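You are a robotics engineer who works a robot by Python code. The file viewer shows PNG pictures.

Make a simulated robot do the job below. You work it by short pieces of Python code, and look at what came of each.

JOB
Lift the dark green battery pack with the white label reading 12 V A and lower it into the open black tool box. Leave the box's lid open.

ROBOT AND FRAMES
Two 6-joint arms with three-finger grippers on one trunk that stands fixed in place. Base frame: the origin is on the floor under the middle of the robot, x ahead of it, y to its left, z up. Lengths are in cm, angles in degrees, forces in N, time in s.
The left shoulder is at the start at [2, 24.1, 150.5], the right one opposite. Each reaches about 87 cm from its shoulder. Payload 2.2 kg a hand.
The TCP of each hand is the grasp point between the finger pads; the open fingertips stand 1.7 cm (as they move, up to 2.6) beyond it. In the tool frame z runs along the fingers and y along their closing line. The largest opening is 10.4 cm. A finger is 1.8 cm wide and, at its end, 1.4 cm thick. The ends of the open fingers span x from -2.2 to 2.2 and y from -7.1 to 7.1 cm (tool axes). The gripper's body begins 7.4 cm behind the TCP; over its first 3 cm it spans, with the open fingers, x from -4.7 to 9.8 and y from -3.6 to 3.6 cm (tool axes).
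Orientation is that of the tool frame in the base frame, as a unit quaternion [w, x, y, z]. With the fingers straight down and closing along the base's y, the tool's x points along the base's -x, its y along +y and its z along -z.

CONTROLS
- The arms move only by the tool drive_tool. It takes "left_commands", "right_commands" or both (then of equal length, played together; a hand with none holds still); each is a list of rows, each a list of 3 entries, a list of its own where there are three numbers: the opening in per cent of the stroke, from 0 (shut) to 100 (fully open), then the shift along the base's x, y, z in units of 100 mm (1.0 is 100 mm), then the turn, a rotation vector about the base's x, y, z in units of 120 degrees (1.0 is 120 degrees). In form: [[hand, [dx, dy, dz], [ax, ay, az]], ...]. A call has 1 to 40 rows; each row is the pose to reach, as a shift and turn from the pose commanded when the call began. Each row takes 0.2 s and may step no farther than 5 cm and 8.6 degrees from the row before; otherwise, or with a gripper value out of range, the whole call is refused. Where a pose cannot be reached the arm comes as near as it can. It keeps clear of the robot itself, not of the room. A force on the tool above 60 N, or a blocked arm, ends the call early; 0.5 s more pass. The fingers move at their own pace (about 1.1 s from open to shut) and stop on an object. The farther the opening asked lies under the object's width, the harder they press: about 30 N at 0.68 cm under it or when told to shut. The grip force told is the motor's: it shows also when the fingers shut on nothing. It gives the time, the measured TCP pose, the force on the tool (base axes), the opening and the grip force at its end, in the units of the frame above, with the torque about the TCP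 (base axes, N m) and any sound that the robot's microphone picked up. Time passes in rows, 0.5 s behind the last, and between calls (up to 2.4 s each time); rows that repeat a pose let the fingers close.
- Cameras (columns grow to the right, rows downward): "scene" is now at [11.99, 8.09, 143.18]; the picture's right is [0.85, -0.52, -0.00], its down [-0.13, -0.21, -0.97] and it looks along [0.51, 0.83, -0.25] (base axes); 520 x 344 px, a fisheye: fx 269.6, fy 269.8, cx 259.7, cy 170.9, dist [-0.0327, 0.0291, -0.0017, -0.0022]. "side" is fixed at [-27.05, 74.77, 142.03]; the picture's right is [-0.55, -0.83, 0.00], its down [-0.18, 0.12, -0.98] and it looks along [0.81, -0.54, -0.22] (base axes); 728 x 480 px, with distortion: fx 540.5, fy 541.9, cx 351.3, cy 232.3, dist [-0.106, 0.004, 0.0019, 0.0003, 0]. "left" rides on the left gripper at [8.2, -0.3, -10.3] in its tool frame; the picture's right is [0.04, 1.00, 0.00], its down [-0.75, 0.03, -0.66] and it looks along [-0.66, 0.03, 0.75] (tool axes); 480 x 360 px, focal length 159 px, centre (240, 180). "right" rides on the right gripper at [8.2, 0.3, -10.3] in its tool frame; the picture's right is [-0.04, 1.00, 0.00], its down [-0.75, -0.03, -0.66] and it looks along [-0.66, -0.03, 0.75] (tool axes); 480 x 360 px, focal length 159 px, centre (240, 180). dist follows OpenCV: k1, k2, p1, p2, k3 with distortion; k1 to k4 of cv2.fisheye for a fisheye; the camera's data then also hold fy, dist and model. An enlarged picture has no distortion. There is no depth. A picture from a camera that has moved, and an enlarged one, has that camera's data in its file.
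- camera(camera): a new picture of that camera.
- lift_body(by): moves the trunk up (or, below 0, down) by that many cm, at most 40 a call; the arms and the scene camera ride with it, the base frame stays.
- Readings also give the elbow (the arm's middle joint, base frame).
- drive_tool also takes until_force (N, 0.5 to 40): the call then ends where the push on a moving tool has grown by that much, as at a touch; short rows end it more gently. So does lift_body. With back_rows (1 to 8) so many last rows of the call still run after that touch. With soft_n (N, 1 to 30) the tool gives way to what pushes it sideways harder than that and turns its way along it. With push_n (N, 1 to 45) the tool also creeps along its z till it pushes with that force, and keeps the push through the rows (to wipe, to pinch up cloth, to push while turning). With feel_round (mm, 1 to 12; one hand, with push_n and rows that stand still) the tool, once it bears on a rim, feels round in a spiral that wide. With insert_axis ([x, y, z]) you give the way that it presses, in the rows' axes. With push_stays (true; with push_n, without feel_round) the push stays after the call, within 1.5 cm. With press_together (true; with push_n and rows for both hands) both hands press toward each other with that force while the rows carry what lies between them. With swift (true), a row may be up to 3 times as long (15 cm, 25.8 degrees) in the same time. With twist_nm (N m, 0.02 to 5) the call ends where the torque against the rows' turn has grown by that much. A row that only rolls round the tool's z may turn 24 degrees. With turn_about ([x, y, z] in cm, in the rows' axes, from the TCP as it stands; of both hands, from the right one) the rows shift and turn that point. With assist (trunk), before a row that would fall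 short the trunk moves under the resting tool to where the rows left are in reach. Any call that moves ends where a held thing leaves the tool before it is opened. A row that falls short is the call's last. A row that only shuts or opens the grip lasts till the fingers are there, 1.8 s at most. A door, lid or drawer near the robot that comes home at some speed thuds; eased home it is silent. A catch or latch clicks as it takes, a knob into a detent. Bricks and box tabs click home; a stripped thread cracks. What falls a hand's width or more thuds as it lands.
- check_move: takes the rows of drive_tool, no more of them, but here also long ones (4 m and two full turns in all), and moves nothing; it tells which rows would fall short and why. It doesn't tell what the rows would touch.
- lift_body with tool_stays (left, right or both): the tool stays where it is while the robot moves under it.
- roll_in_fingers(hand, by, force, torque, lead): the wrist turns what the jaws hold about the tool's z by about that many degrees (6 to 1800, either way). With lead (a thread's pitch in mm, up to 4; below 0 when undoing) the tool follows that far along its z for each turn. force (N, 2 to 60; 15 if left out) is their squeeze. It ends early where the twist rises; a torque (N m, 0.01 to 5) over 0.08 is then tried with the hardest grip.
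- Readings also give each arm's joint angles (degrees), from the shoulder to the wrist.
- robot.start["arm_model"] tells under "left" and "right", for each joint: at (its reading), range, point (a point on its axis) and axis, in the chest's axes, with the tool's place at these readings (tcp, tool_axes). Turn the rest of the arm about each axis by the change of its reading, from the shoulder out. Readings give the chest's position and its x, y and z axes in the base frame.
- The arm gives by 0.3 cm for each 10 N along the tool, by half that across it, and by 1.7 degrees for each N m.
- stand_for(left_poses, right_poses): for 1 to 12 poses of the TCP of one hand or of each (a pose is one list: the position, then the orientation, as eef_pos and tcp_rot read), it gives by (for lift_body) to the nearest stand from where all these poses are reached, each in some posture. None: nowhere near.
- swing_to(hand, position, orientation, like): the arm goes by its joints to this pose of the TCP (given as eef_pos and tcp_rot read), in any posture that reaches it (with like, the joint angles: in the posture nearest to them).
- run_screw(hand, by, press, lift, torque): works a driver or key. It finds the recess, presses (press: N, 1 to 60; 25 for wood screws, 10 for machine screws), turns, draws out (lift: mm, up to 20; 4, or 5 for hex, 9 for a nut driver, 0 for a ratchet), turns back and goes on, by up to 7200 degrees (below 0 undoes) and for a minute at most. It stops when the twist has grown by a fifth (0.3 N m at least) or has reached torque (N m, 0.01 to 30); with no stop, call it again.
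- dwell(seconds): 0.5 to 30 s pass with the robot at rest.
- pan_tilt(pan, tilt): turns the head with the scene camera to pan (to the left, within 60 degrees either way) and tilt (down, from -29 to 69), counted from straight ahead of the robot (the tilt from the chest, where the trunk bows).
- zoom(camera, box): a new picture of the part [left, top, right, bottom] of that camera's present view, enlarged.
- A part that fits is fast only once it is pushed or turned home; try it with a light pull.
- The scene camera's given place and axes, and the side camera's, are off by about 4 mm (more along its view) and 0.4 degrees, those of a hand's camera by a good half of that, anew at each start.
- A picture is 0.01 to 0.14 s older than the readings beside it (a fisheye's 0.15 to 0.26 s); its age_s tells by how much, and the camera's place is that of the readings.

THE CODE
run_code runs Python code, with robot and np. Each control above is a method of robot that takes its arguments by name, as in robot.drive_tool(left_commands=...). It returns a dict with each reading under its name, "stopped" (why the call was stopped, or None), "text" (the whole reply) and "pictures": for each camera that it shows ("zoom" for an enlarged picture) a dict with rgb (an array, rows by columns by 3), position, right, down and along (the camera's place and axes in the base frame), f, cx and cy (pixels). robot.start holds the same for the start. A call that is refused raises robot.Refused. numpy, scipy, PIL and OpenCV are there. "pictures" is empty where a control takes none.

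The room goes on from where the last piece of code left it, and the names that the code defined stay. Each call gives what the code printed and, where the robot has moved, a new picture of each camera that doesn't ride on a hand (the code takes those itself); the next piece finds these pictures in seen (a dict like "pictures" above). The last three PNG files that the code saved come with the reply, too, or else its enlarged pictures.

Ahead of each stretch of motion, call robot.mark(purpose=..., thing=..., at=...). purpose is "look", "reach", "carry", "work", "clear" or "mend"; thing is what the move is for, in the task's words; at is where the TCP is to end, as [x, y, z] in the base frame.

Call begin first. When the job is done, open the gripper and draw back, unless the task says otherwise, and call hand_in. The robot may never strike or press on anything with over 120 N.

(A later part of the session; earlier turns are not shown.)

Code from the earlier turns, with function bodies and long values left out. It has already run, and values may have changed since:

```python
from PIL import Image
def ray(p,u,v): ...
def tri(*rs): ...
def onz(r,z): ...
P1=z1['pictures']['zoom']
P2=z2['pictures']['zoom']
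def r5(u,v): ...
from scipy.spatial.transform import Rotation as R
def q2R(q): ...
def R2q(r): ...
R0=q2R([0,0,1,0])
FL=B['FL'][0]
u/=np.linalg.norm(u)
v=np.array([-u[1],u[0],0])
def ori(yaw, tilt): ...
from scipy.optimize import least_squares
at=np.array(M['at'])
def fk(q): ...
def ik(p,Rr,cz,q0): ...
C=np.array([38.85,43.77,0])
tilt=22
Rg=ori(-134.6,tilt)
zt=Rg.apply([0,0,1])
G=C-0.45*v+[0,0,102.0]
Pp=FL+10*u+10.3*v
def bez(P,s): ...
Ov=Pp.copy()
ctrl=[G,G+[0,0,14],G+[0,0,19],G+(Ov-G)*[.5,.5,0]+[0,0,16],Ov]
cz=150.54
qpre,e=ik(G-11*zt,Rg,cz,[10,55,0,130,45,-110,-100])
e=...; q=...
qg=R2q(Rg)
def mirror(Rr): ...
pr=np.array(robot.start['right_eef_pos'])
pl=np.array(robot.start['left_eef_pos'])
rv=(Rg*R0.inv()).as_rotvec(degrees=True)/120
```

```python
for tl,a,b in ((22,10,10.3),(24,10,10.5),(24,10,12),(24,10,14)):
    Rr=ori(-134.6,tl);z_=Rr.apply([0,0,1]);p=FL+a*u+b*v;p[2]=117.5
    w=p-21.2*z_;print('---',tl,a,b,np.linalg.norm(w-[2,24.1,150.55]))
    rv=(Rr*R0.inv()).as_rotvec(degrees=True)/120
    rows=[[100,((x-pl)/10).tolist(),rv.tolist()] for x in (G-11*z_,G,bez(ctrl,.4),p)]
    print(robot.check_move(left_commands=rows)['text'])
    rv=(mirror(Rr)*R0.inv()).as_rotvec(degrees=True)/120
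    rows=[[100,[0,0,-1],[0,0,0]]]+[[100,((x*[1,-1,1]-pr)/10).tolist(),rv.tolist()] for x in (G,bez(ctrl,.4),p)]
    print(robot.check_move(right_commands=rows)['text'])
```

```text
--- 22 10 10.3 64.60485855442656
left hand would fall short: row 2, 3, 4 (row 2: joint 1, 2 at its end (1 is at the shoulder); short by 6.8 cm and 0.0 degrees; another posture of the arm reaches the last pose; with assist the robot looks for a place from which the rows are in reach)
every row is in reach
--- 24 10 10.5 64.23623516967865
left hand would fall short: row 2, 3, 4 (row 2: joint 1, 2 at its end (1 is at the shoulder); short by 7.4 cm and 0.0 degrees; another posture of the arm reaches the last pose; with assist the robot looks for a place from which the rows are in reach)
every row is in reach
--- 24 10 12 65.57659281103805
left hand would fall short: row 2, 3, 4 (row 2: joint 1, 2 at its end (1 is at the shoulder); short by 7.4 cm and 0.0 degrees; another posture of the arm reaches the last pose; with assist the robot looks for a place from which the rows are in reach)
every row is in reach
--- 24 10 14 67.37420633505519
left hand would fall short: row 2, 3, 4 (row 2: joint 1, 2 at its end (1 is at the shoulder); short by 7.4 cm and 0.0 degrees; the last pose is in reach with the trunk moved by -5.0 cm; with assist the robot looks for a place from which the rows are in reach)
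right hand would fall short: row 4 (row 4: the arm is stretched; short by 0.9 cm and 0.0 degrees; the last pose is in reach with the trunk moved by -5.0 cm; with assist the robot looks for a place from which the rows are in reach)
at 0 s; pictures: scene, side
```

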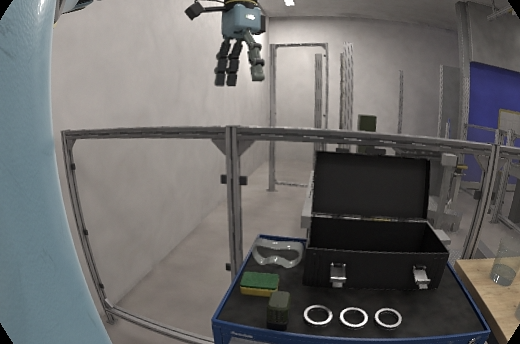

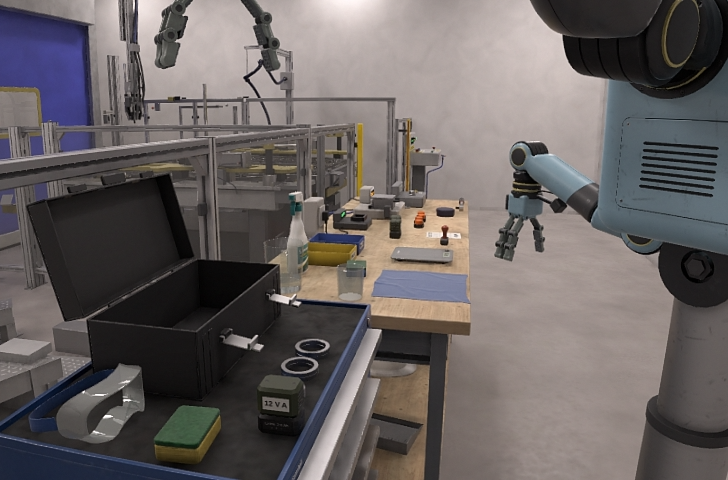

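```python
tilt=24;Rg=ori(-134.8,tilt);zt=Rg.apply([0,0,1])
G=C-0.5*v+[0,0,102.0]
pre=G-11*zt
qpre,e=ik(pre,Rg,150.54,[-8,37,0,126,19,-100,-117]);print(qpre,e,pre)
robot.mark(purpose='reach',thing='dark green battery pack labelled 12 V A',at=G.round(1).tolist())
r=robot.swing_to(hand='left',position=pre.tolist(),orientation=R2q(Rg),like=qpre.tolist());print(r['text'])
PL=robot.camera(camera='left')['pictures']['left']
def proj(p,X):
    d=np.array(X)-p['position'];z=d@p['along'];return np.array([p['cx']+p['f']*(d@p['right'])/z,p['cy']+p['f']*(d@p['down'])/z])
c=proj(PL,C+[0,0,103.4]);print(c)
Z=robot.zoom(camera='left',box=[int(c[0]-60),int(c[1]-45),int(c[0]+60),int(c[1]+45)])['pictures']['zoom']
Image.fromarray(PL['rgb']).resize((960,720),Image.LANCZOS).save('a.png');Image.fromarray(Z['rgb']).resize((960,720),Image.LANCZOS).save('b.png')
print(2*proj(Z,[40.3,45.28,103.46]),2*proj(Z,[37.35,42.26,103.47]))
```

```text
[  -9.98   35.52    0.    127.59   15.43  -99.83 -118.49] 3.4281958888304624e-14 [ 35.3   40.29 112.05]
t: 3.0
left_eef_pos: [35.35, 40.25, 111.91]
left_tcp_rot: [-0.077, 0.904, 0.375, 0.191]
left_force: [0.1, -0.9, 0.5]
left_torque: [0.01, 0.02, 0.0]
left_gripper_width: 10.38
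left_grasp_force: 0.1
left_joint angles: [-9.7, 35.8, 0.0, 127.6, 15.8, -100.1, -118.6]
left_elbow: [0.52, 44.27, 122.54]
right_eef_pos: [51.62, -24.16, 111.61]
right_tcp_rot: [0.0, 0.0, 1.0, 0.0]
right_force: [-0.5, 0.3, 0.3]
right_torque: [0.02, 0.01, -0.02]
right_gripper_width: 10.4
right_grasp_force: 0.0
right_joint angles: [29.6, 0.0, 0.0, 85.8, 0.0, -115.4, 0.0]
right_elbow: [21.46, -24.03, 122.02]
trunk travel left (down, up): [-69.7, 4.4]
chest position: [0.13, 0.02, 150.38]
chest axes: [[1.0, 0.0, -0.0008], [0.0, 1.0, -0.0001], [0.0008, 0.0001, 1.0]]
head pan, tilt: [58.5, 14.3]
[239.88 118.29]
[488.86 214.9 ] [483.23 502.59]
at 3 s; pictures: scene, side, a.png, b.png
```

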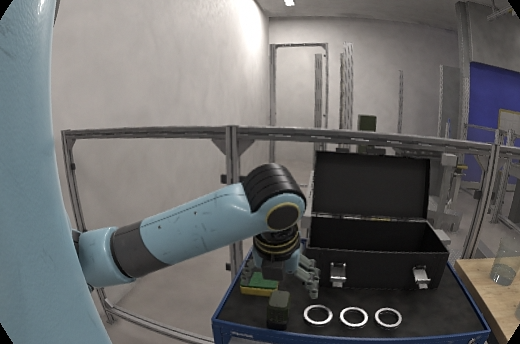

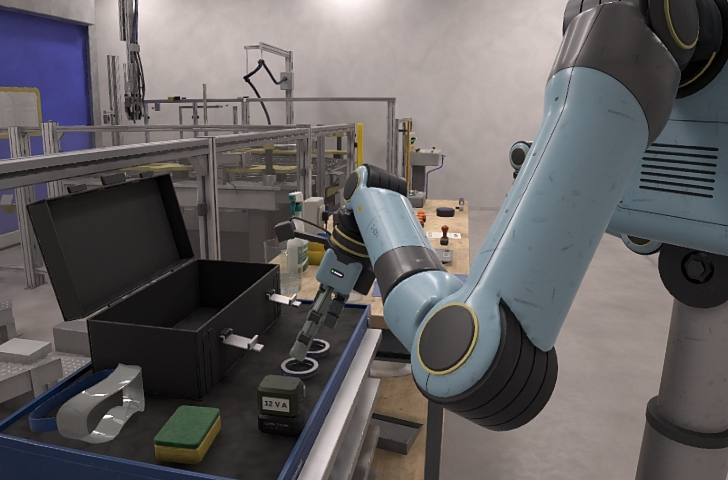

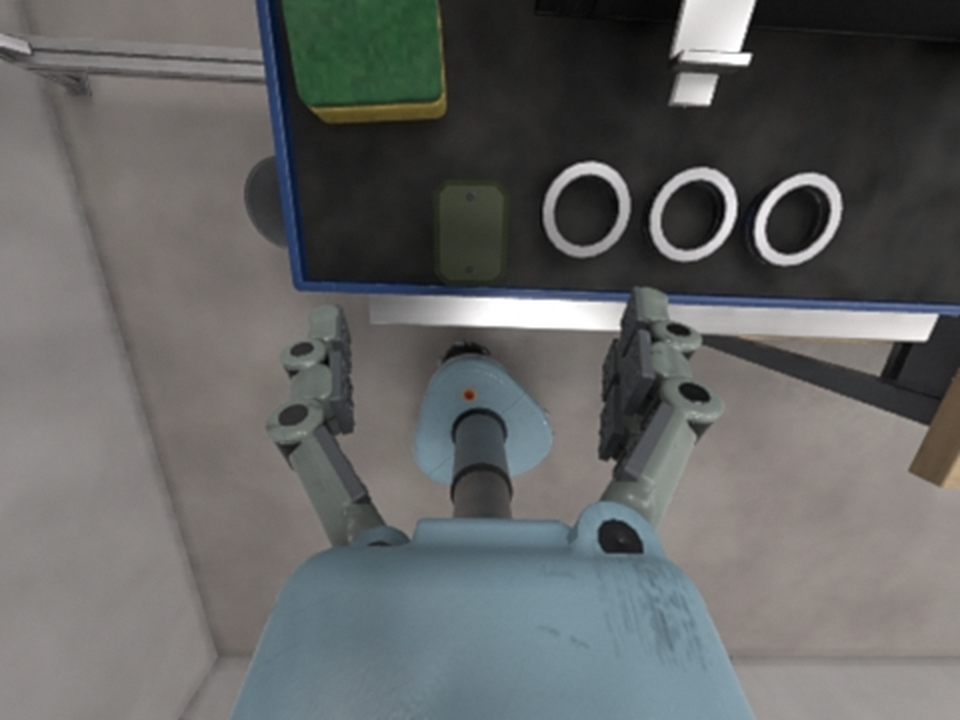

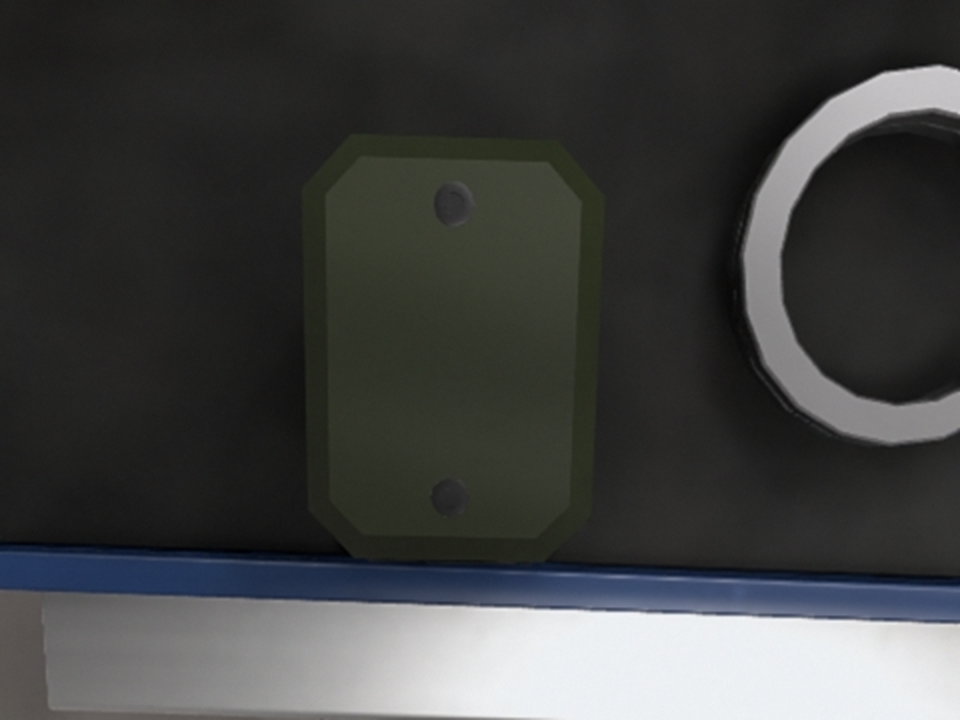

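```python
s1=onz(ray(Z,453/2,204/2),103.55);s2=onz(ray(Z,448/2,496/2),103.55);print(s1,s2,(s1+s2)/2)
C2=0.8*(s1+s2)/2+0.2*C;C2[2]=0
G=C2-0.5*v+[0,0,102.0];print(G)
robot.mark(purpose='reach',thing='dark green battery pack labelled 12 V A',at=G.round(1).tolist())
cmd=pre.copy()
def ease(n): 
    s=np.arange(1,n+1)/n;return s*s*(3-2*s)
d=(G-cmd)/10
rows=[[100-22*s,(d*s).tolist(),[0,0,0]] for s in ease(8)]
rows+=[[78,d.tolist(),[0,0,0]],[25,d.tolist(),[0,0,0]]]
r=robot.drive_tool(left_commands=rows);print(r['text']);cmd=G.copy()
PL=robot.camera(camera='left')['pictures']['left']
Zs=robot.zoom(camera='side',box=[220,320,350,450])['pictures']['zoom']
Image.fromarray(PL['rgb']).resize((960,720),Image.LANCZOS).save('a.png');Image.fromarray(Zs['rgb']).save('b.png')
```

```text
[ 39.99  45.75 103.55] [ 37.01  42.73 103.55] [ 38.5   44.24 103.55]
[ 38.21  43.8  102.  ]
t: 6.0
left_eef_pos: [38.26, 43.92, 101.92]
left_tcp_rot: [-0.078, 0.903, 0.376, 0.193]
left_force: [1.4, 0.3, -0.5]
left_mean force: [-0.09, -0.03, -0.13]
left_torque: [0.01, -0.02, 0.0]
left_gripper_width: 4.55
left_grasp_force: 29.9
left_joint angles: [-9.0, 29.6, 0.0, 107.5, 10.1, -81.7, -126.0]
left_elbow: [0.32, 41.14, 120.56]
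right_eef_pos: [51.63, -24.17, 111.61]
right_tcp_rot: [0.0, 0.0, 1.0, 0.0]
right_force: [-0.1, 0.3, -0.2]
right_mean force: [0.04, 0.2, 0.09]
right_torque: [-0.01, 0.04, 0.01]
right_gripper_width: 10.4
right_grasp_force: 0.0
right_joint angles: [29.6, 0.0, 0.0, 85.8, 0.0, -115.4, 0.0]
right_elbow: [21.46, -24.03, 122.02]
left joints allow a turn about the tool's z of: [40.0, -290.0]
trunk travel left (down, up): [-69.7, 4.4]
chest position: [0.14, 0.02, 150.38]
chest axes: [[1.0, 0.0, -0.0009], [0.0, 1.0, -0.0001], [0.0009, 0.0001, 1.0]]
head pan, tilt: [58.5, 14.3]
at 6 s; pictures: scene, side, a.png, b.png
```

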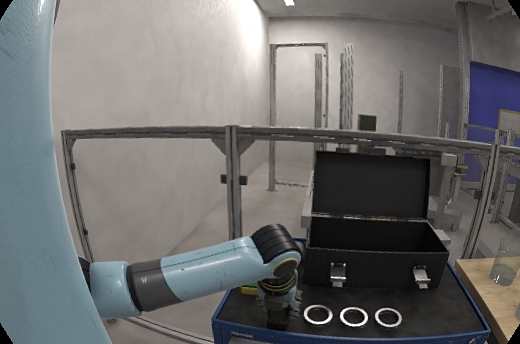

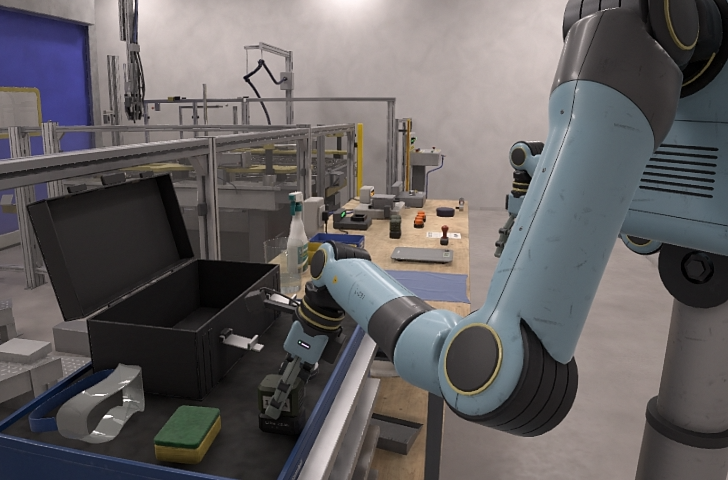

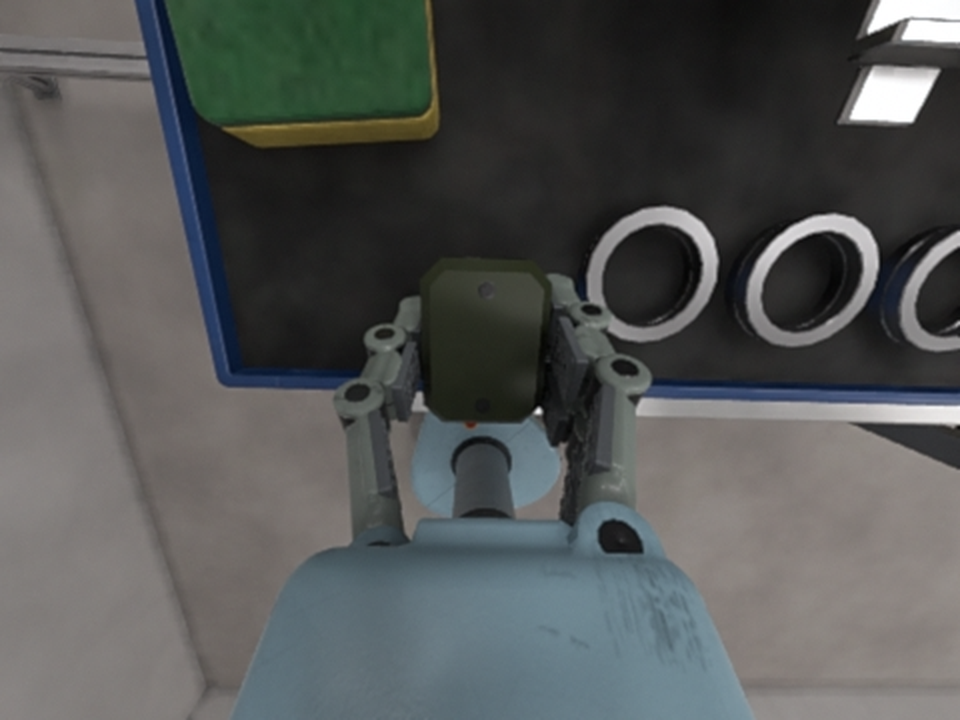

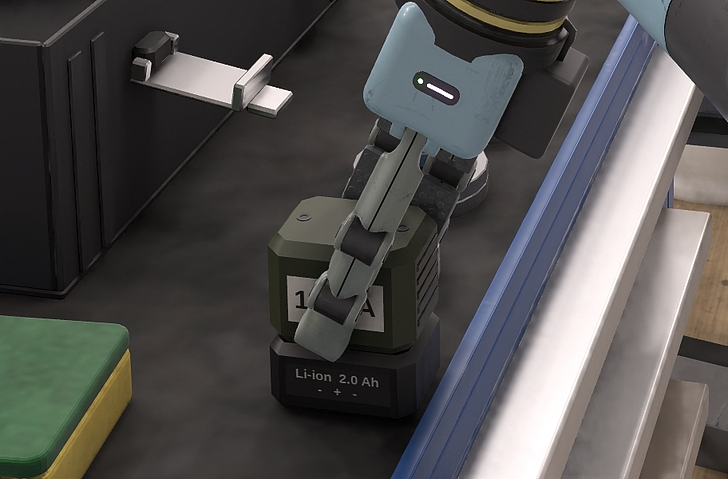

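```python
Ov=FL+10*u+10.7*v;Ov[2]=117.5
ctrl=[G,G+[0,0,14],G+[0,0,20],G+(Ov-G)*[.5,.5,0]+[0,0,17],Ov]
ss=np.linspace(0,1,200);PP=np.array([bez(ctrl,s) for s in ss]);L=np.r_[0,np.cumsum(np.linalg.norm(np.diff(PP,axis=0),axis=1))]
path=[bez(ctrl,np.interp(e*L[-1],L,ss)) for e in ease(20)]
rows=[[25,((p-cmd)/10).tolist(),[0,0,0]] for p in path]
chk=robot.check_move(left_commands=rows)['text'];print(chk,Ov)
if 'every row' in chk:
    robot.mark(purpose='carry',thing='battery pack 12 V A into the open black tool box',at=[round(float(Ov[0]),1),round(float(Ov[1]),1),102.3])
    r=robot.drive_tool(left_commands=rows);print(r['text']);cmd=Ov.copy()
    PL=robot.camera(camera='left')['pictures']['left']
    Zs=robot.zoom(camera='side',box=[80,150,320,360])['pictures']['zoom']
    Image.fromarray(PL['rgb']).resize((960,720),Image.LANCZOS).save('a.png');Image.fromarray(Zs['rgb']).save('b.png')
```

```text
every row is in reach [ 67.19  51.98 117.5 ]
t: 8.3
left_eef_pos: [44.63, 45.75, 118.43]
left_tcp_rot: [-0.079, 0.903, 0.376, 0.19]
left_force: [1.0, -0.1, 0.6]
left_torque: [0.0, 0.04, 0.04]
left_gripper_width: 2.56
left_grasp_force: 0.0
left_joint angles: [10.9, 39.0, 0.0, 113.1, 23.2, -105.2, -126.6]
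left_elbow: [9.86, 45.48, 124.86]
right_eef_pos: [51.63, -24.18, 111.5]
right_tcp_rot: [0.0, 0.0, 1.0, 0.0]
right_force: [0.6, 0.0, 0.1]
right_torque: [0.01, 0.05, -0.04]
right_gripper_width: 10.4
right_grasp_force: 0.1
right_joint angles: [29.6, 0.0, 0.0, 85.9, -0.1, -115.3, 0.0]
right_elbow: [21.46, -24.03, 122.02]
left joints allow a turn about the tool's z of: [40.0, -290.0]
trunk travel left (down, up): [-69.6, 4.6]
chest position: [0.19, 0.03, 150.37]
chest axes: [[1.0, 0.0002, -0.0016], [-0.0002, 1.0, 0.0], [0.0016, 0.0, 1.0]]
head pan, tilt: [58.5, 14.3]
heard: thud
stopped in row 10 (left hand): the held thing left the tool; the commanded pose is now the measured one
at 8 s; pictures: scene, side, a.png, b.png
```

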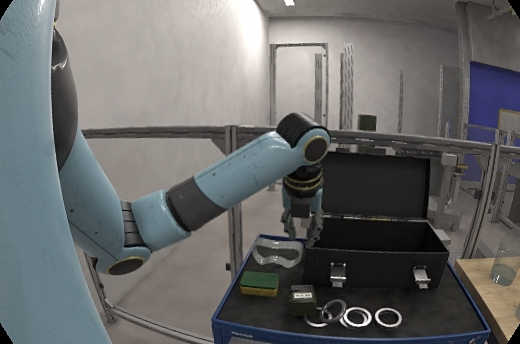

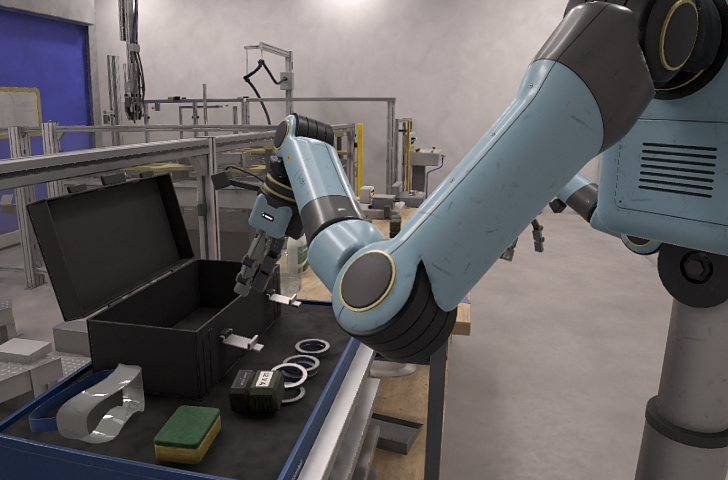

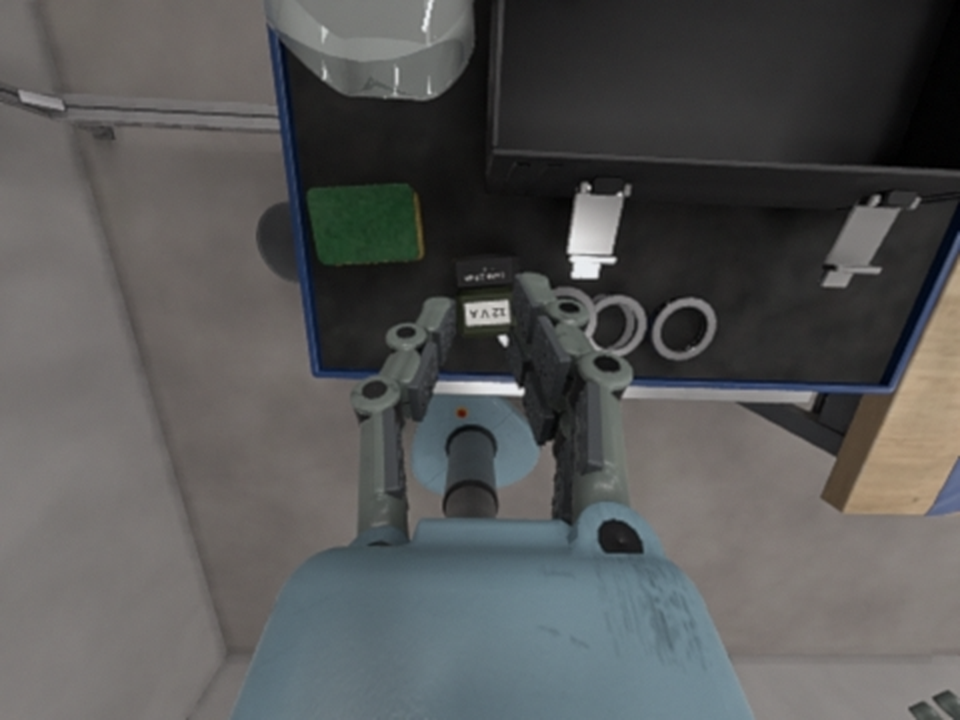

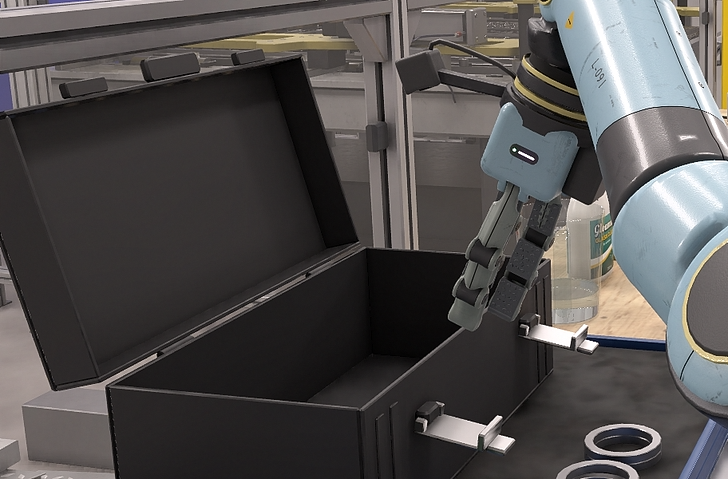

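```python
ZA=robot.zoom(camera='side',box=[215,325,345,425])['pictures']['zoom']
ZB=robot.zoom(camera='scene',box=[280,265,385,343])['pictures']['zoom']
ZC=robot.zoom(camera='left',box=[210,105,370,205])['pictures']['zoom']
Image.fromarray(ZA['rgb']).resize((1456,958),Image.LANCZOS).save('a.png');Image.fromarray(ZB['rgb']).resize((1040,1040),Image.LANCZOS).save('b.png');Image.fromarray(ZC['rgb']).resize((960,720),Image.LANCZOS).save('c.png')
```

```text
at 9 s; pictures: a.png, b.png, c.png
```

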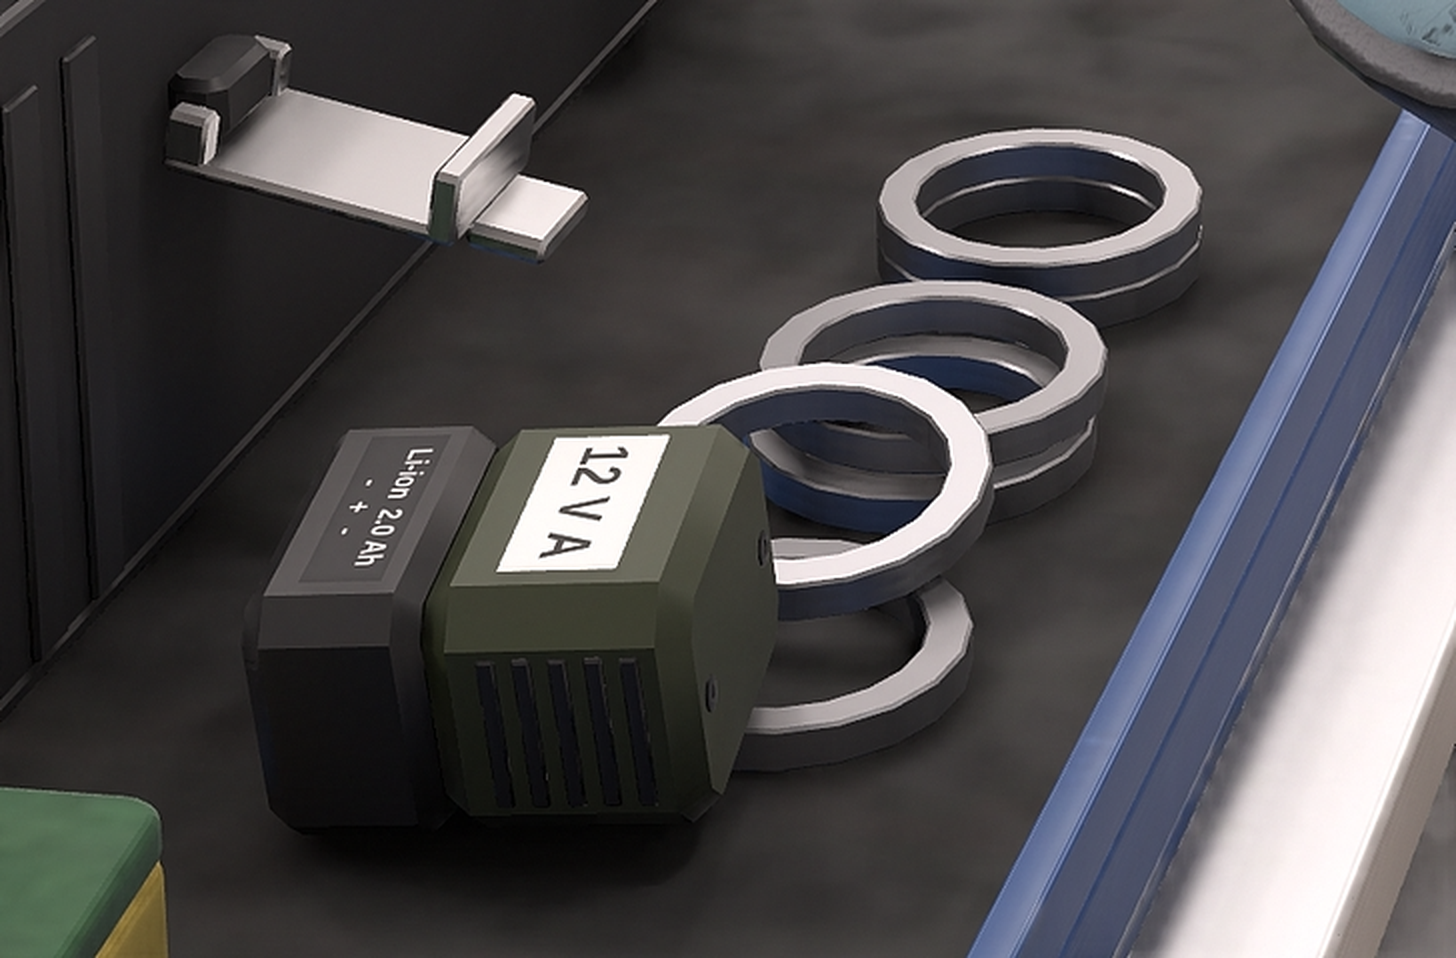

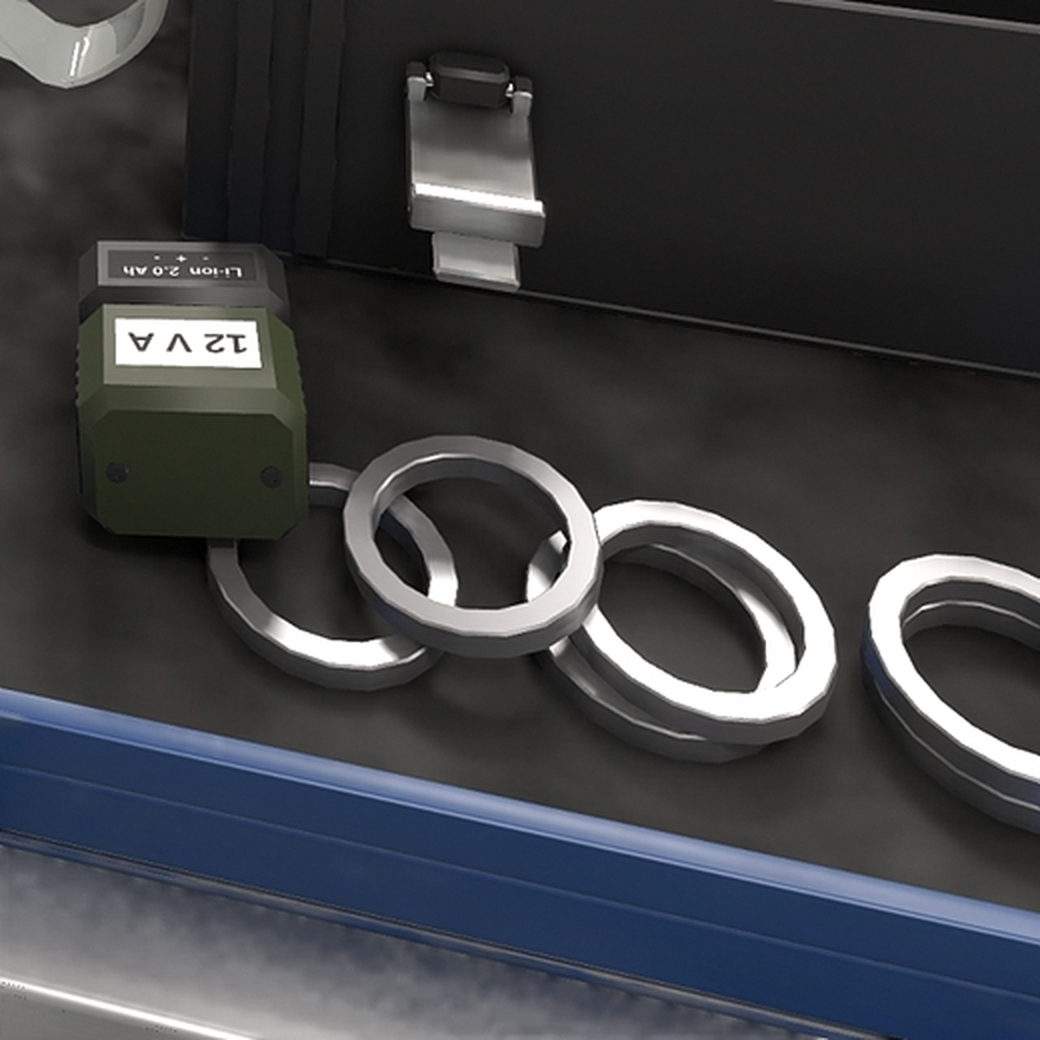

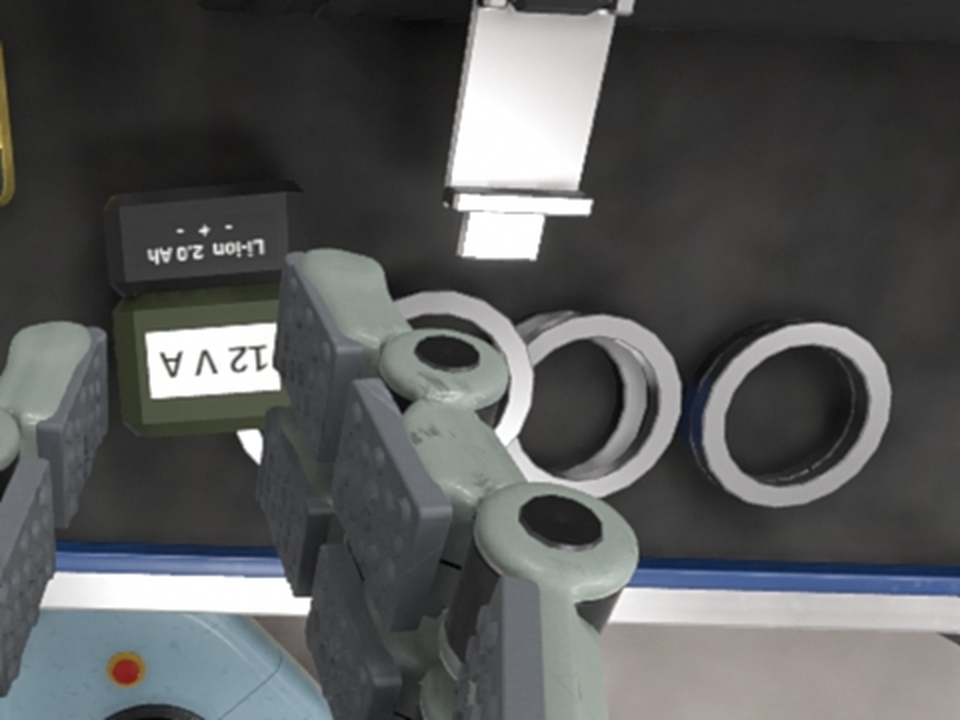

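```python
def rA(a,b):return ray(ZA,a/2,b/2)
def rB(a,b):return ray(ZB,a/2,b/2)
def rC(a,b):return ray(ZC,a/2,b/2)
def ab(p): return np.array([(p-FL)@u,(p-FL)@v,p[2]]).round(2)
F={}
for k,a,b,c in (('screwL',(711,696),(118,473),None),('screwR',(763,549),(271,477),None),('lab_farL',(497,571),(115,319),(145,331)),('lab_nearL',(615,569),(116,364),(151,398)),('lab_farR',(556,436),(256,321),None),('lab_nearR',(668,435),(262,368),None),('plus',(358,507),(181,259),(205,230))):
    X,e=tri(rA(*a),rB(*b));F[k]=X;print(k,X,e,ab(X),'' if c is None else ab(onz(rC(*c),X[2])))
ex=F['screwR']-F['screwL']+F['lab_farR']-F['lab_farL']+F['lab_nearR']-F['lab_nearL'];ex/=np.linalg.norm(ex)
ez=(F['lab_nearL']+F['lab_nearR'])/2-F['plus'];ez-=ex*(ez@ex);ez/=np.linalg.norm(ez)
print('ex',ex,np.degrees(np.arctan2(ex[1],ex[0])),np.degrees(np.arcsin(ex[2])),'ez',ez,np.degrees(np.arcsin(ez[2])))
Cb=(F['screwL']+F['screwR'])/2-3.75*ez;print('centre',Cb,ab(Cb))
def fitring(obs,c0,n0=(0,0),r0=3.75,flat=False):
    def f(x):
        c=x[:3];n=np.array([x[3],x[4],1.]);n/=np.linalg.norm(n);res=[]
        for o,d in obs:
            X=o+d*((c-o)@n)/(d@n);res.append(np.linalg.norm(X-c)-x[5])
        if flat: res+=[100*x[3],100*x[4]]
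        return res
    s=least_squares(f,np.r_[c0,n0,r0]);n=np.array([s.x[3],s.x[4],1.]);n/=np.linalg.norm(n)
    return s.x[:3],n,s.x[5],np.abs(s.fun).max()
o1=[ray(P1,*p) for p in ((372,74),(460,33),(547,70),(462,113),(395,100),(520,43))]+[r5(*p) for p in ((74,855),(125,810),(209,880),(160,919),(100,898),(185,835))]
R1=fitring(o1,[45,39,98],flat=True);print('stack 1 at start',R1,ab(R1[0]))
o1n=[rA(*p) for p in ((820,362),(990,460),(790,587),(690,400),(940,392),(910,555))]+[rB(*p) for p in ((345,520),(460,436),(599,550),(485,636),(385,600),(560,470))]
R1n=fitring(o1n,[48,37,99]);print('top ring now',R1n,ab(R1n[0]),'tilt',np.degrees(np.arccos(R1n[1][2])),'moved',np.linalg.norm(R1n[0]-R1[0]))
o1b=[rA(*p) for p in ((972,625),(945,580),(900,700),(760,735),(800,538))]+[rB(*p) for p in ((210,560),(250,630),(350,666),(456,590),(320,463),(430,520))]
R1b=fitring(o1b,[45,39,97],flat=True);print('low ring now',R1b,ab(R1b[0]))
o2=[rA(*p) for p in ((762,355),(940,281),(1104,350),(1040,415),(830,300),(1060,305))]+[rB(*p) for p in ((650,501),(835,650),(750,724),(620,660),(780,560))]
R2n=fitring(o2,[52,33,98],flat=True);print('mid top now',R2n,ab(R2n[0]))
print('mid start',ab(onz(r5(318,897),R1[0][2])),'third',ab(onz(r5(507,935),R1[0][2])))
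print('latch tip',[ab(tri(rA(*a),rB(*b))[0]) for a,b in (((545,240),(436,275)),((587,194),(520,281)),((447,180),(414,198)),((530,97),(545,213)))])
```

```text
screwL [42.1  42.82 98.91] [0.08, 0.08] [ -1.02 -13.63  98.91] 
screwR [45.33 40.23 99.32] [0.05, 0.05] [  3.09 -13.14  99.32] 
lab_farL [ 44.17  45.6  101.03] [0.04, 0.04] [ -1.56 -10.21 101.03] [ -2.18 -10.03 101.03]
lab_nearL [ 42.94  44.06 101.18] [0.06, 0.06] [ -1.32 -12.16 101.18] [ -1.91 -12.12 101.18]
lab_farR [ 47.32  43.11 101.38] [0.02, 0.02] [  2.42  -9.7  101.38] 
lab_nearR [ 46.11  41.58 101.5 ] [0.04, 0.04] [  2.67 -11.63 101.5 ] 
plus [ 47.57  46.62 100.94] [0.0, 0.0] [  0.09  -7.06 100.94] [ -0.45  -6.91 100.94]
ex [ 0.78 -0.62  0.09] -38.36594864579122 5.0670988669289505 ez [-0.62 -0.78  0.08] 4.689143342648161
centre [46.06 44.44 98.81] [ 0.59 -9.67 98.81]
stack 1 at start (array([ 44.11,  36.78, 101.75]), array([-0., -0.,  1.]), np.float64(3.128077825130631), np.float64(0.8357002025679297)) [  4.69 -16.42 101.75]
top ring now (array([49.87, 37.14, 97.89]), array([-0.12,  0.11,  0.99]), np.float64(3.3419689443341154), np.float64(0.07727086485935164)) [  8.47 -12.06  97.89] tilt 9.311193405076052 moved 6.946368619899692
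low ring now (array([46.8 , 39.26, 96.71]), array([-0.,  0.,  1.]), np.float64(3.3826366492503537), np.float64(0.08099366962973553)) [  4.81 -12.77  96.71]
mid top now (array([53.46, 32.59, 97.47]), array([-0., -0.,  1.]), np.float64(3.301929741454694), np.float64(0.19471831440352716)) [ 14.24 -12.68  97.47]
mid start [ 12.45 -17.12 101.75] third [ 20.12 -17.16 101.75]
latch tip [array([  7.42,  -7.63, 102.43]), array([  9.75,  -7.47, 102.41]), array([  6.76,  -6.07, 103.74]), array([ 10.42,  -6.15, 103.89])]
at 9 s; pictures: none, as the robot has not moved
```

```python
def circ(obs,z):
    X=np.array([onz(o,z) for o in obs])
    s=least_squares(lambda x:np.linalg.norm(X[:,:2]-x[:2],axis=1)-x[2],np.r_[X[:,:2].mean(0),3.3]);return np.r_[s.x[:2],z],s.x[2]
S1,r1=circ(o1[6:],97.45);S2,r2=circ(o1[:6],97.45)
S3,r3=circ([r5(*p) for p in ((426,905),(470,872),(589,965),(545,1000),(460,968),(550,900))],97.45)
print(ab(S1),r1,ab(S2),r2,ab(S3),r3)
print('top1 moved',np.linalg.norm(R1n[0]-S1),'low1',np.linalg.norm((R1b[0]-S1)[:2]),'top2',np.linalg.norm(R2n[0]-S2))
ZA2=robot.zoom(camera='side',box=[215,325,345,425])['pictures']['zoom']
ZB2=robot.zoom(camera='scene',box=[280,265,385,343])['pictures']['zoom']
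print(np.abs(ZA2['rgb'].astype(int)-ZA['rgb']).mean(),np.abs(ZB2['rgb'].astype(int)-ZB['rgb']).mean())
Image.fromarray(ZA2['rgb']).save('a.png');Image.fromarray(ZB2['rgb']).save('b.png')
print('sponge corners',[ab(tri(ray(P1,*a),ray(P2,*b))[0]) for a,b in (((80,285),(232,130)),)], ab(onz(ray(P2,238,52),99.2)))
```

```text
[  4.87 -12.71  97.45] 3.3448128739915286 [ 13.33 -12.76  97.45] 3.3614451100472102 [ 21.89 -12.59  97.45] 3.481534642832224
top1 moved 3.6897011201494667 low1 0.08144029379511754 top2 0.9096717752658029
0.8008041019523274 0.8141592702169625
sponge corners [array([-6.1 , -6.18, 98.9 ])] [-6.78 -0.5  99.2 ]
at 9 s; pictures: a.png, b.png
```

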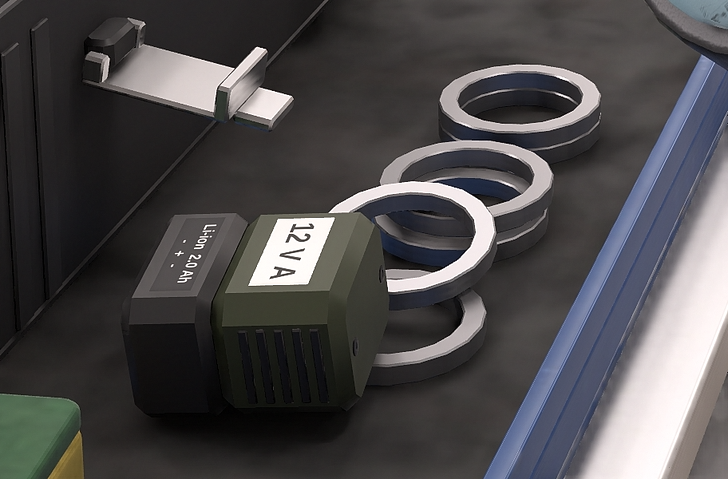

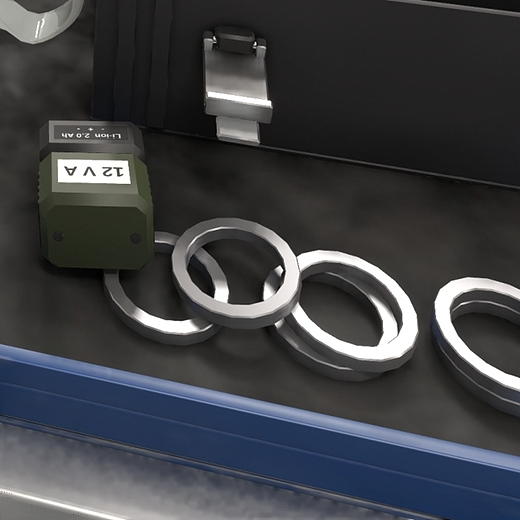

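```python
pn=np.array(r['left_eef_pos']);Rn=q2R(r['left_tcp_rot'])
# hand camera: where it saw the held pack's screws in the tool frame
for uv in ((487/2,290/2),(482/2,406/2)):
    X=onz(ray(PL,*uv),pn[2]+1.6);print('screw in tool',Rn.inv().apply(X-pn))
ZD=robot.zoom(camera='side',box=[215,245,295,310])['pictures']['zoom']
ZE=robot.zoom(camera='scene',box=[270,200,340,260])['pictures']['zoom']
from PIL import ImageDraw
def over(P,pts,name,k=2):
    im=Image.fromarray(P['rgb']);im=im.resize((im.width*k,im.height*k),Image.LANCZOS);d=ImageDraw.Draw(im)
    for X in pts:
        a,b=proj(P,X)*k;d.ellipse([a-3,b-3,a+3,b+3],fill='red')
    im.save(name)
tp=[pn+Rn.apply(x) for x in ([.9,-1.28,2.6],[-.9,-1.28,2.6],[2.2,1.28,2.6],[.4,1.28,2.6],[-.4,1.28,2.6],[-2.2,1.28,2.6],[0,0,0])]
over(ZD,tp,'a.png');over(ZE,tp,'b.png')
```

```text
screw in tool [ 2.77  0.16 -0.53]
screw in tool [-1.27  0.14 -2.31]
at 9 s; pictures: a.png, b.png
```

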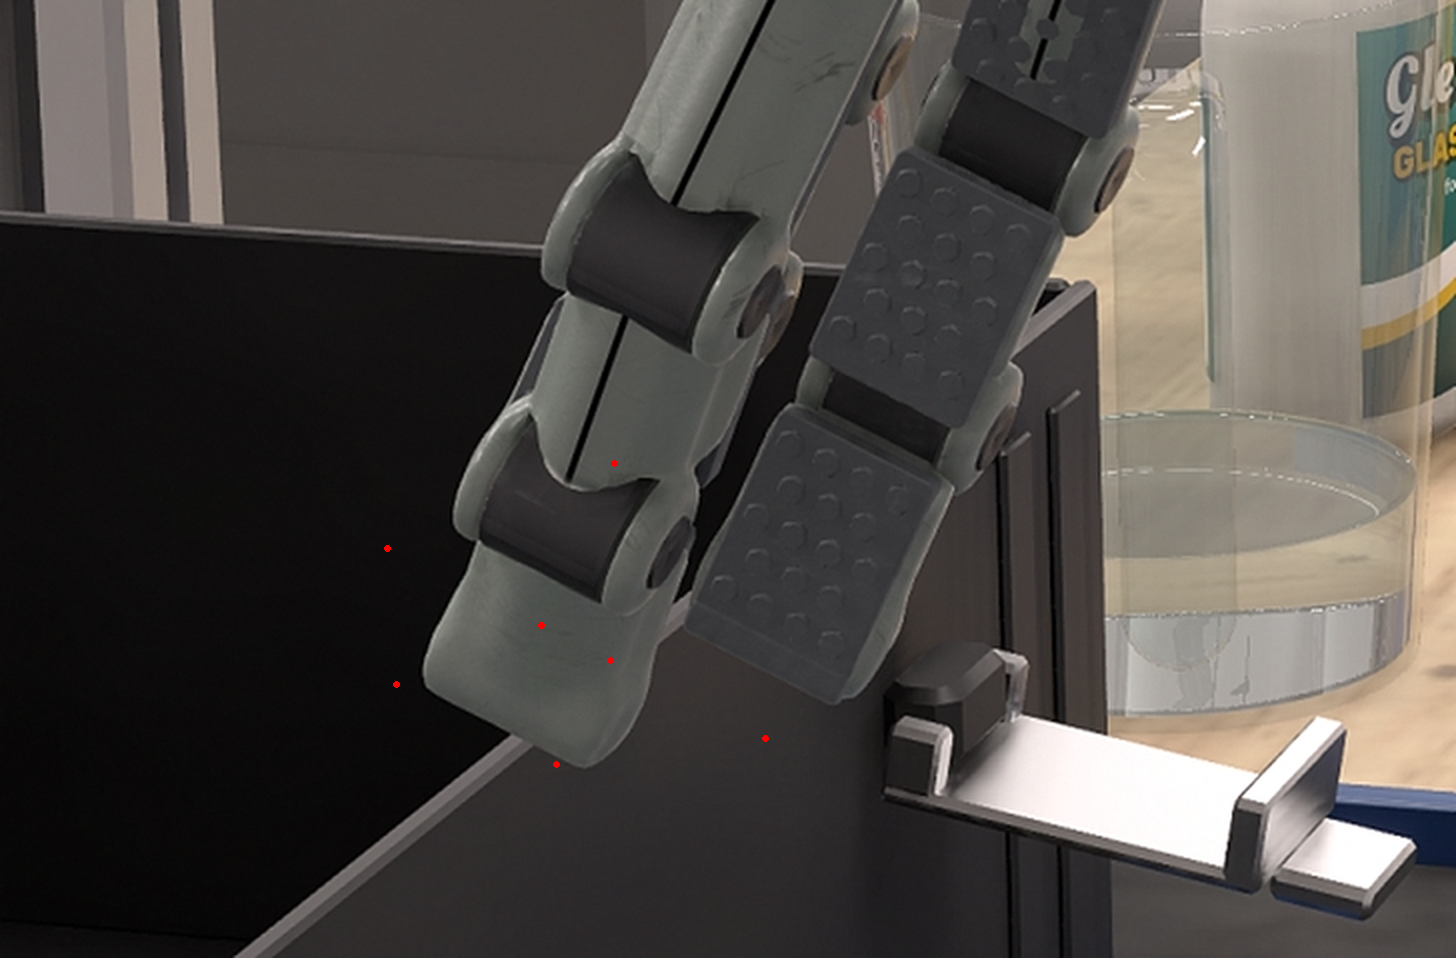

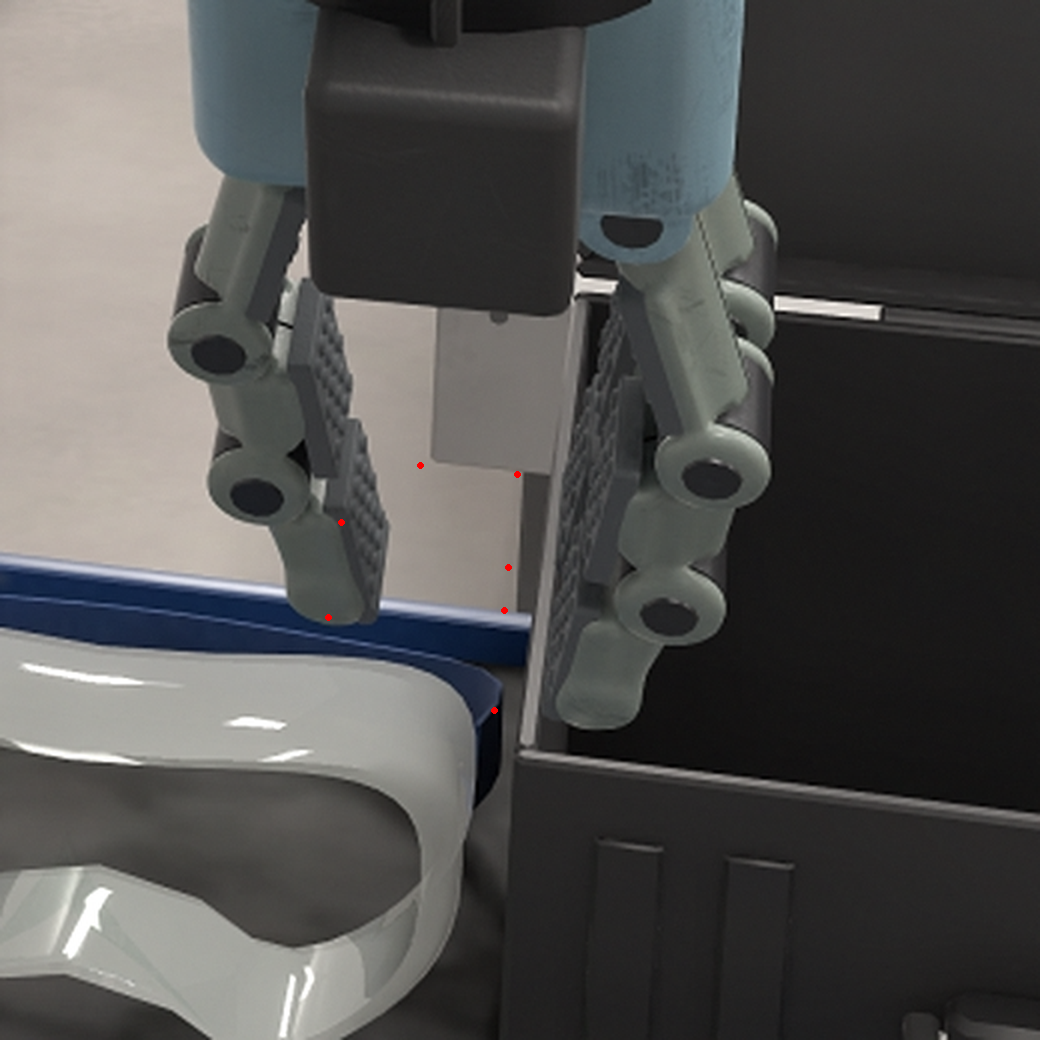

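```python
X,e=tri(ray(ZD,838/2,705/2),ray(ZE,545/2,716/2));print(e,'corner in tool',Rn.inv().apply(X-pn),'bias a,b,z',ab(X)-ab(pn+Rn.apply([-2.2,1.28,2.6])))
corr=-0.65*u+0.45*v+[0,0,-0.15]
Cb2=Cb+corr
nb=np.cross(ez,ex);print('normal',nb)
# battery frame: ex across, eb away from the robot, nb up
eb=-ez;Rb=R.from_matrix(np.c_[ex,eb,nb])
rel=np.radians(22)
zt=-nb*np.cos(rel)+eb*np.sin(rel);yt=ex;xt=np.cross(yt,zt)
Rg2=R.from_matrix(np.c_[xt,yt,zt]);print(xt,yt,zt,(Rg2*Rn.inv()).as_rotvec(degrees=True))
G2=Cb2+0.25*nb-1.25*zt-0.1*eb
print('G2',G2,ab(G2-corr))
for w,ext in ((8.6,2.15),(6.6,2.4)):
    for x in ([-2.2,w/2,ext],[-2.2,w/2+1.3,ext],[2.2,w/2,ext],[-.9,-w/2,ext],[-.9,-w/2-1.4,ext],[2.2,w/2+2.6,-2.3]):
        print(w,x,ab(G2+Rg2.apply(x)-corr))
for x in ([9.1,1.5,-9.3],[11.5,1.5,-11.3]): print('cam',ab(G2+Rg2.apply(x)-corr))
print(ik(G2,Rg2,150.4,r['left_joint angles']),ik(G2-7*zt,Rg2,150.4,r['left_joint angles']))
```

```text
[0.07, 0.07] corner in tool [-2.57  2.    2.21] bias a,b,z [ 0.72 -0.48  0.21]
normal [-0.02  0.12  0.99]
[0.57 0.76 0.3 ] [ 0.78 -0.62  0.09] [ 0.25  0.18 -0.95] [-8.19  0.51  6.13]
G2 [ 45.54  44.94 100.1 ] [  0.52 -10.13 100.25]
8.6 [-2.2, 4.3, 2.15] [  5.19 -11.02  97.94]
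8.6 [-2.2, 5.6, 2.15] [  6.47 -10.85  98.05]
8.6 [2.2, 4.3, 2.15] [ 4.55 -6.86 99.24]
8.6 [-0.9, -4.3, 2.15] [ -3.5  -10.87  97.56]
8.6 [-0.9, -5.699999999999999, 2.15] [ -4.88 -11.04  97.44]
8.6 [2.2, 6.9, -2.3] [  6.91  -7.9  103.7 ]
6.6 [-2.2, 3.3, 2.4] [  4.21 -11.07  97.61]
6.6 [-2.2, 4.6, 2.4] [  5.5  -10.9   97.73]
6.6 [2.2, 3.3, 2.4] [ 3.57 -6.91 98.91]
6.6 [-0.9, -3.3, 2.4] [ -2.5  -10.66  97.41]
6.6 [-0.9, -4.699999999999999, 2.4] [ -3.88 -10.84  97.29]
6.6 [2.2, 5.9, -2.3] [  5.92  -8.02 103.61]
cam [  0.24  -4.2  111.93]
cam [ -0.2   -2.54 114.54]
(array([   6.3 ,   26.41,    0.  ,   88.56,   15.96,  -80.32, -127.81]), np.float64(3.2559652509557566e-11)) (array([   4.14,   31.06,    0.  ,  102.48,   20.14,  -91.29, -122.67]), np.float64(1.2003314718318753e-13))
at 9 s; pictures: none, as the robot has not moved
```

```python
def intool(uv,x=2.2):
    o,d=ray(PL,uv[0]/2,uv[1]/2);o=Rn.inv().apply(o-pn);d=Rn.inv().apply(d);return (o+d*(x-o[0])/d[0])-[0,.15,0]
for w,L_ in ((10.4,((635,290),(667,296),(700,338),(723,403))),(4.55,((573,280),(609,316),(651,377))),(2.56,((517,277),(548,279),(588,314),(632,373)))):
    print(w,[intool(p).round(2).tolist() for p in L_])
G2=Cb2+0.2*nb-1.25*zt-0.95*eb
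print('G2',G2,ab(G2-corr))
for x in ([2.2,6.1,0.2],[2.2,6.1,-1],[2.2,6.1,-2.3],[-2.2,4.1,2.2],[-2.2,5.3,2.1],[-2.2,3.3,2.4],[-2.2,4.5,2.3]):
    print(x,ab(G2+Rg2.apply(x)-corr))
```

```text
10.4 [[2.2, 5.95, 0.9], [2.2, 7.05, 0.5], [2.2, 6.91, -2.21], [2.2, 6.02, -5.01]]
4.55 [[2.2, 3.62, 1.58], [2.2, 4.29, -1.06], [2.2, 4.52, -4.11]]
2.56 [[2.2, 1.32, 1.68], [2.2, 2.59, 1.6], [2.2, 3.57, -0.98], [2.2, 4.04, -3.97]]
G2 [ 45.01  44.28 100.12] [  0.62 -10.98 100.27]
[2.2, 6.1, 0.2] [  6.34  -8.08 101.27]
[2.2, 6.1, -1] [  6.29  -8.45 102.41]
[2.2, 6.1, -2.3] [  6.23  -8.84 103.65]
[-2.2, 4.1, 2.2] [  5.1  -11.87  97.89]
[-2.2, 5.3, 2.1] [  6.28 -11.75  98.09]
[-2.2, 3.3, 2.4] [  4.32 -11.91  97.63]
[-2.2, 4.5, 2.3] [  5.5  -11.79  97.83]
at 9 s; pictures: none, as the robot has not moved
```

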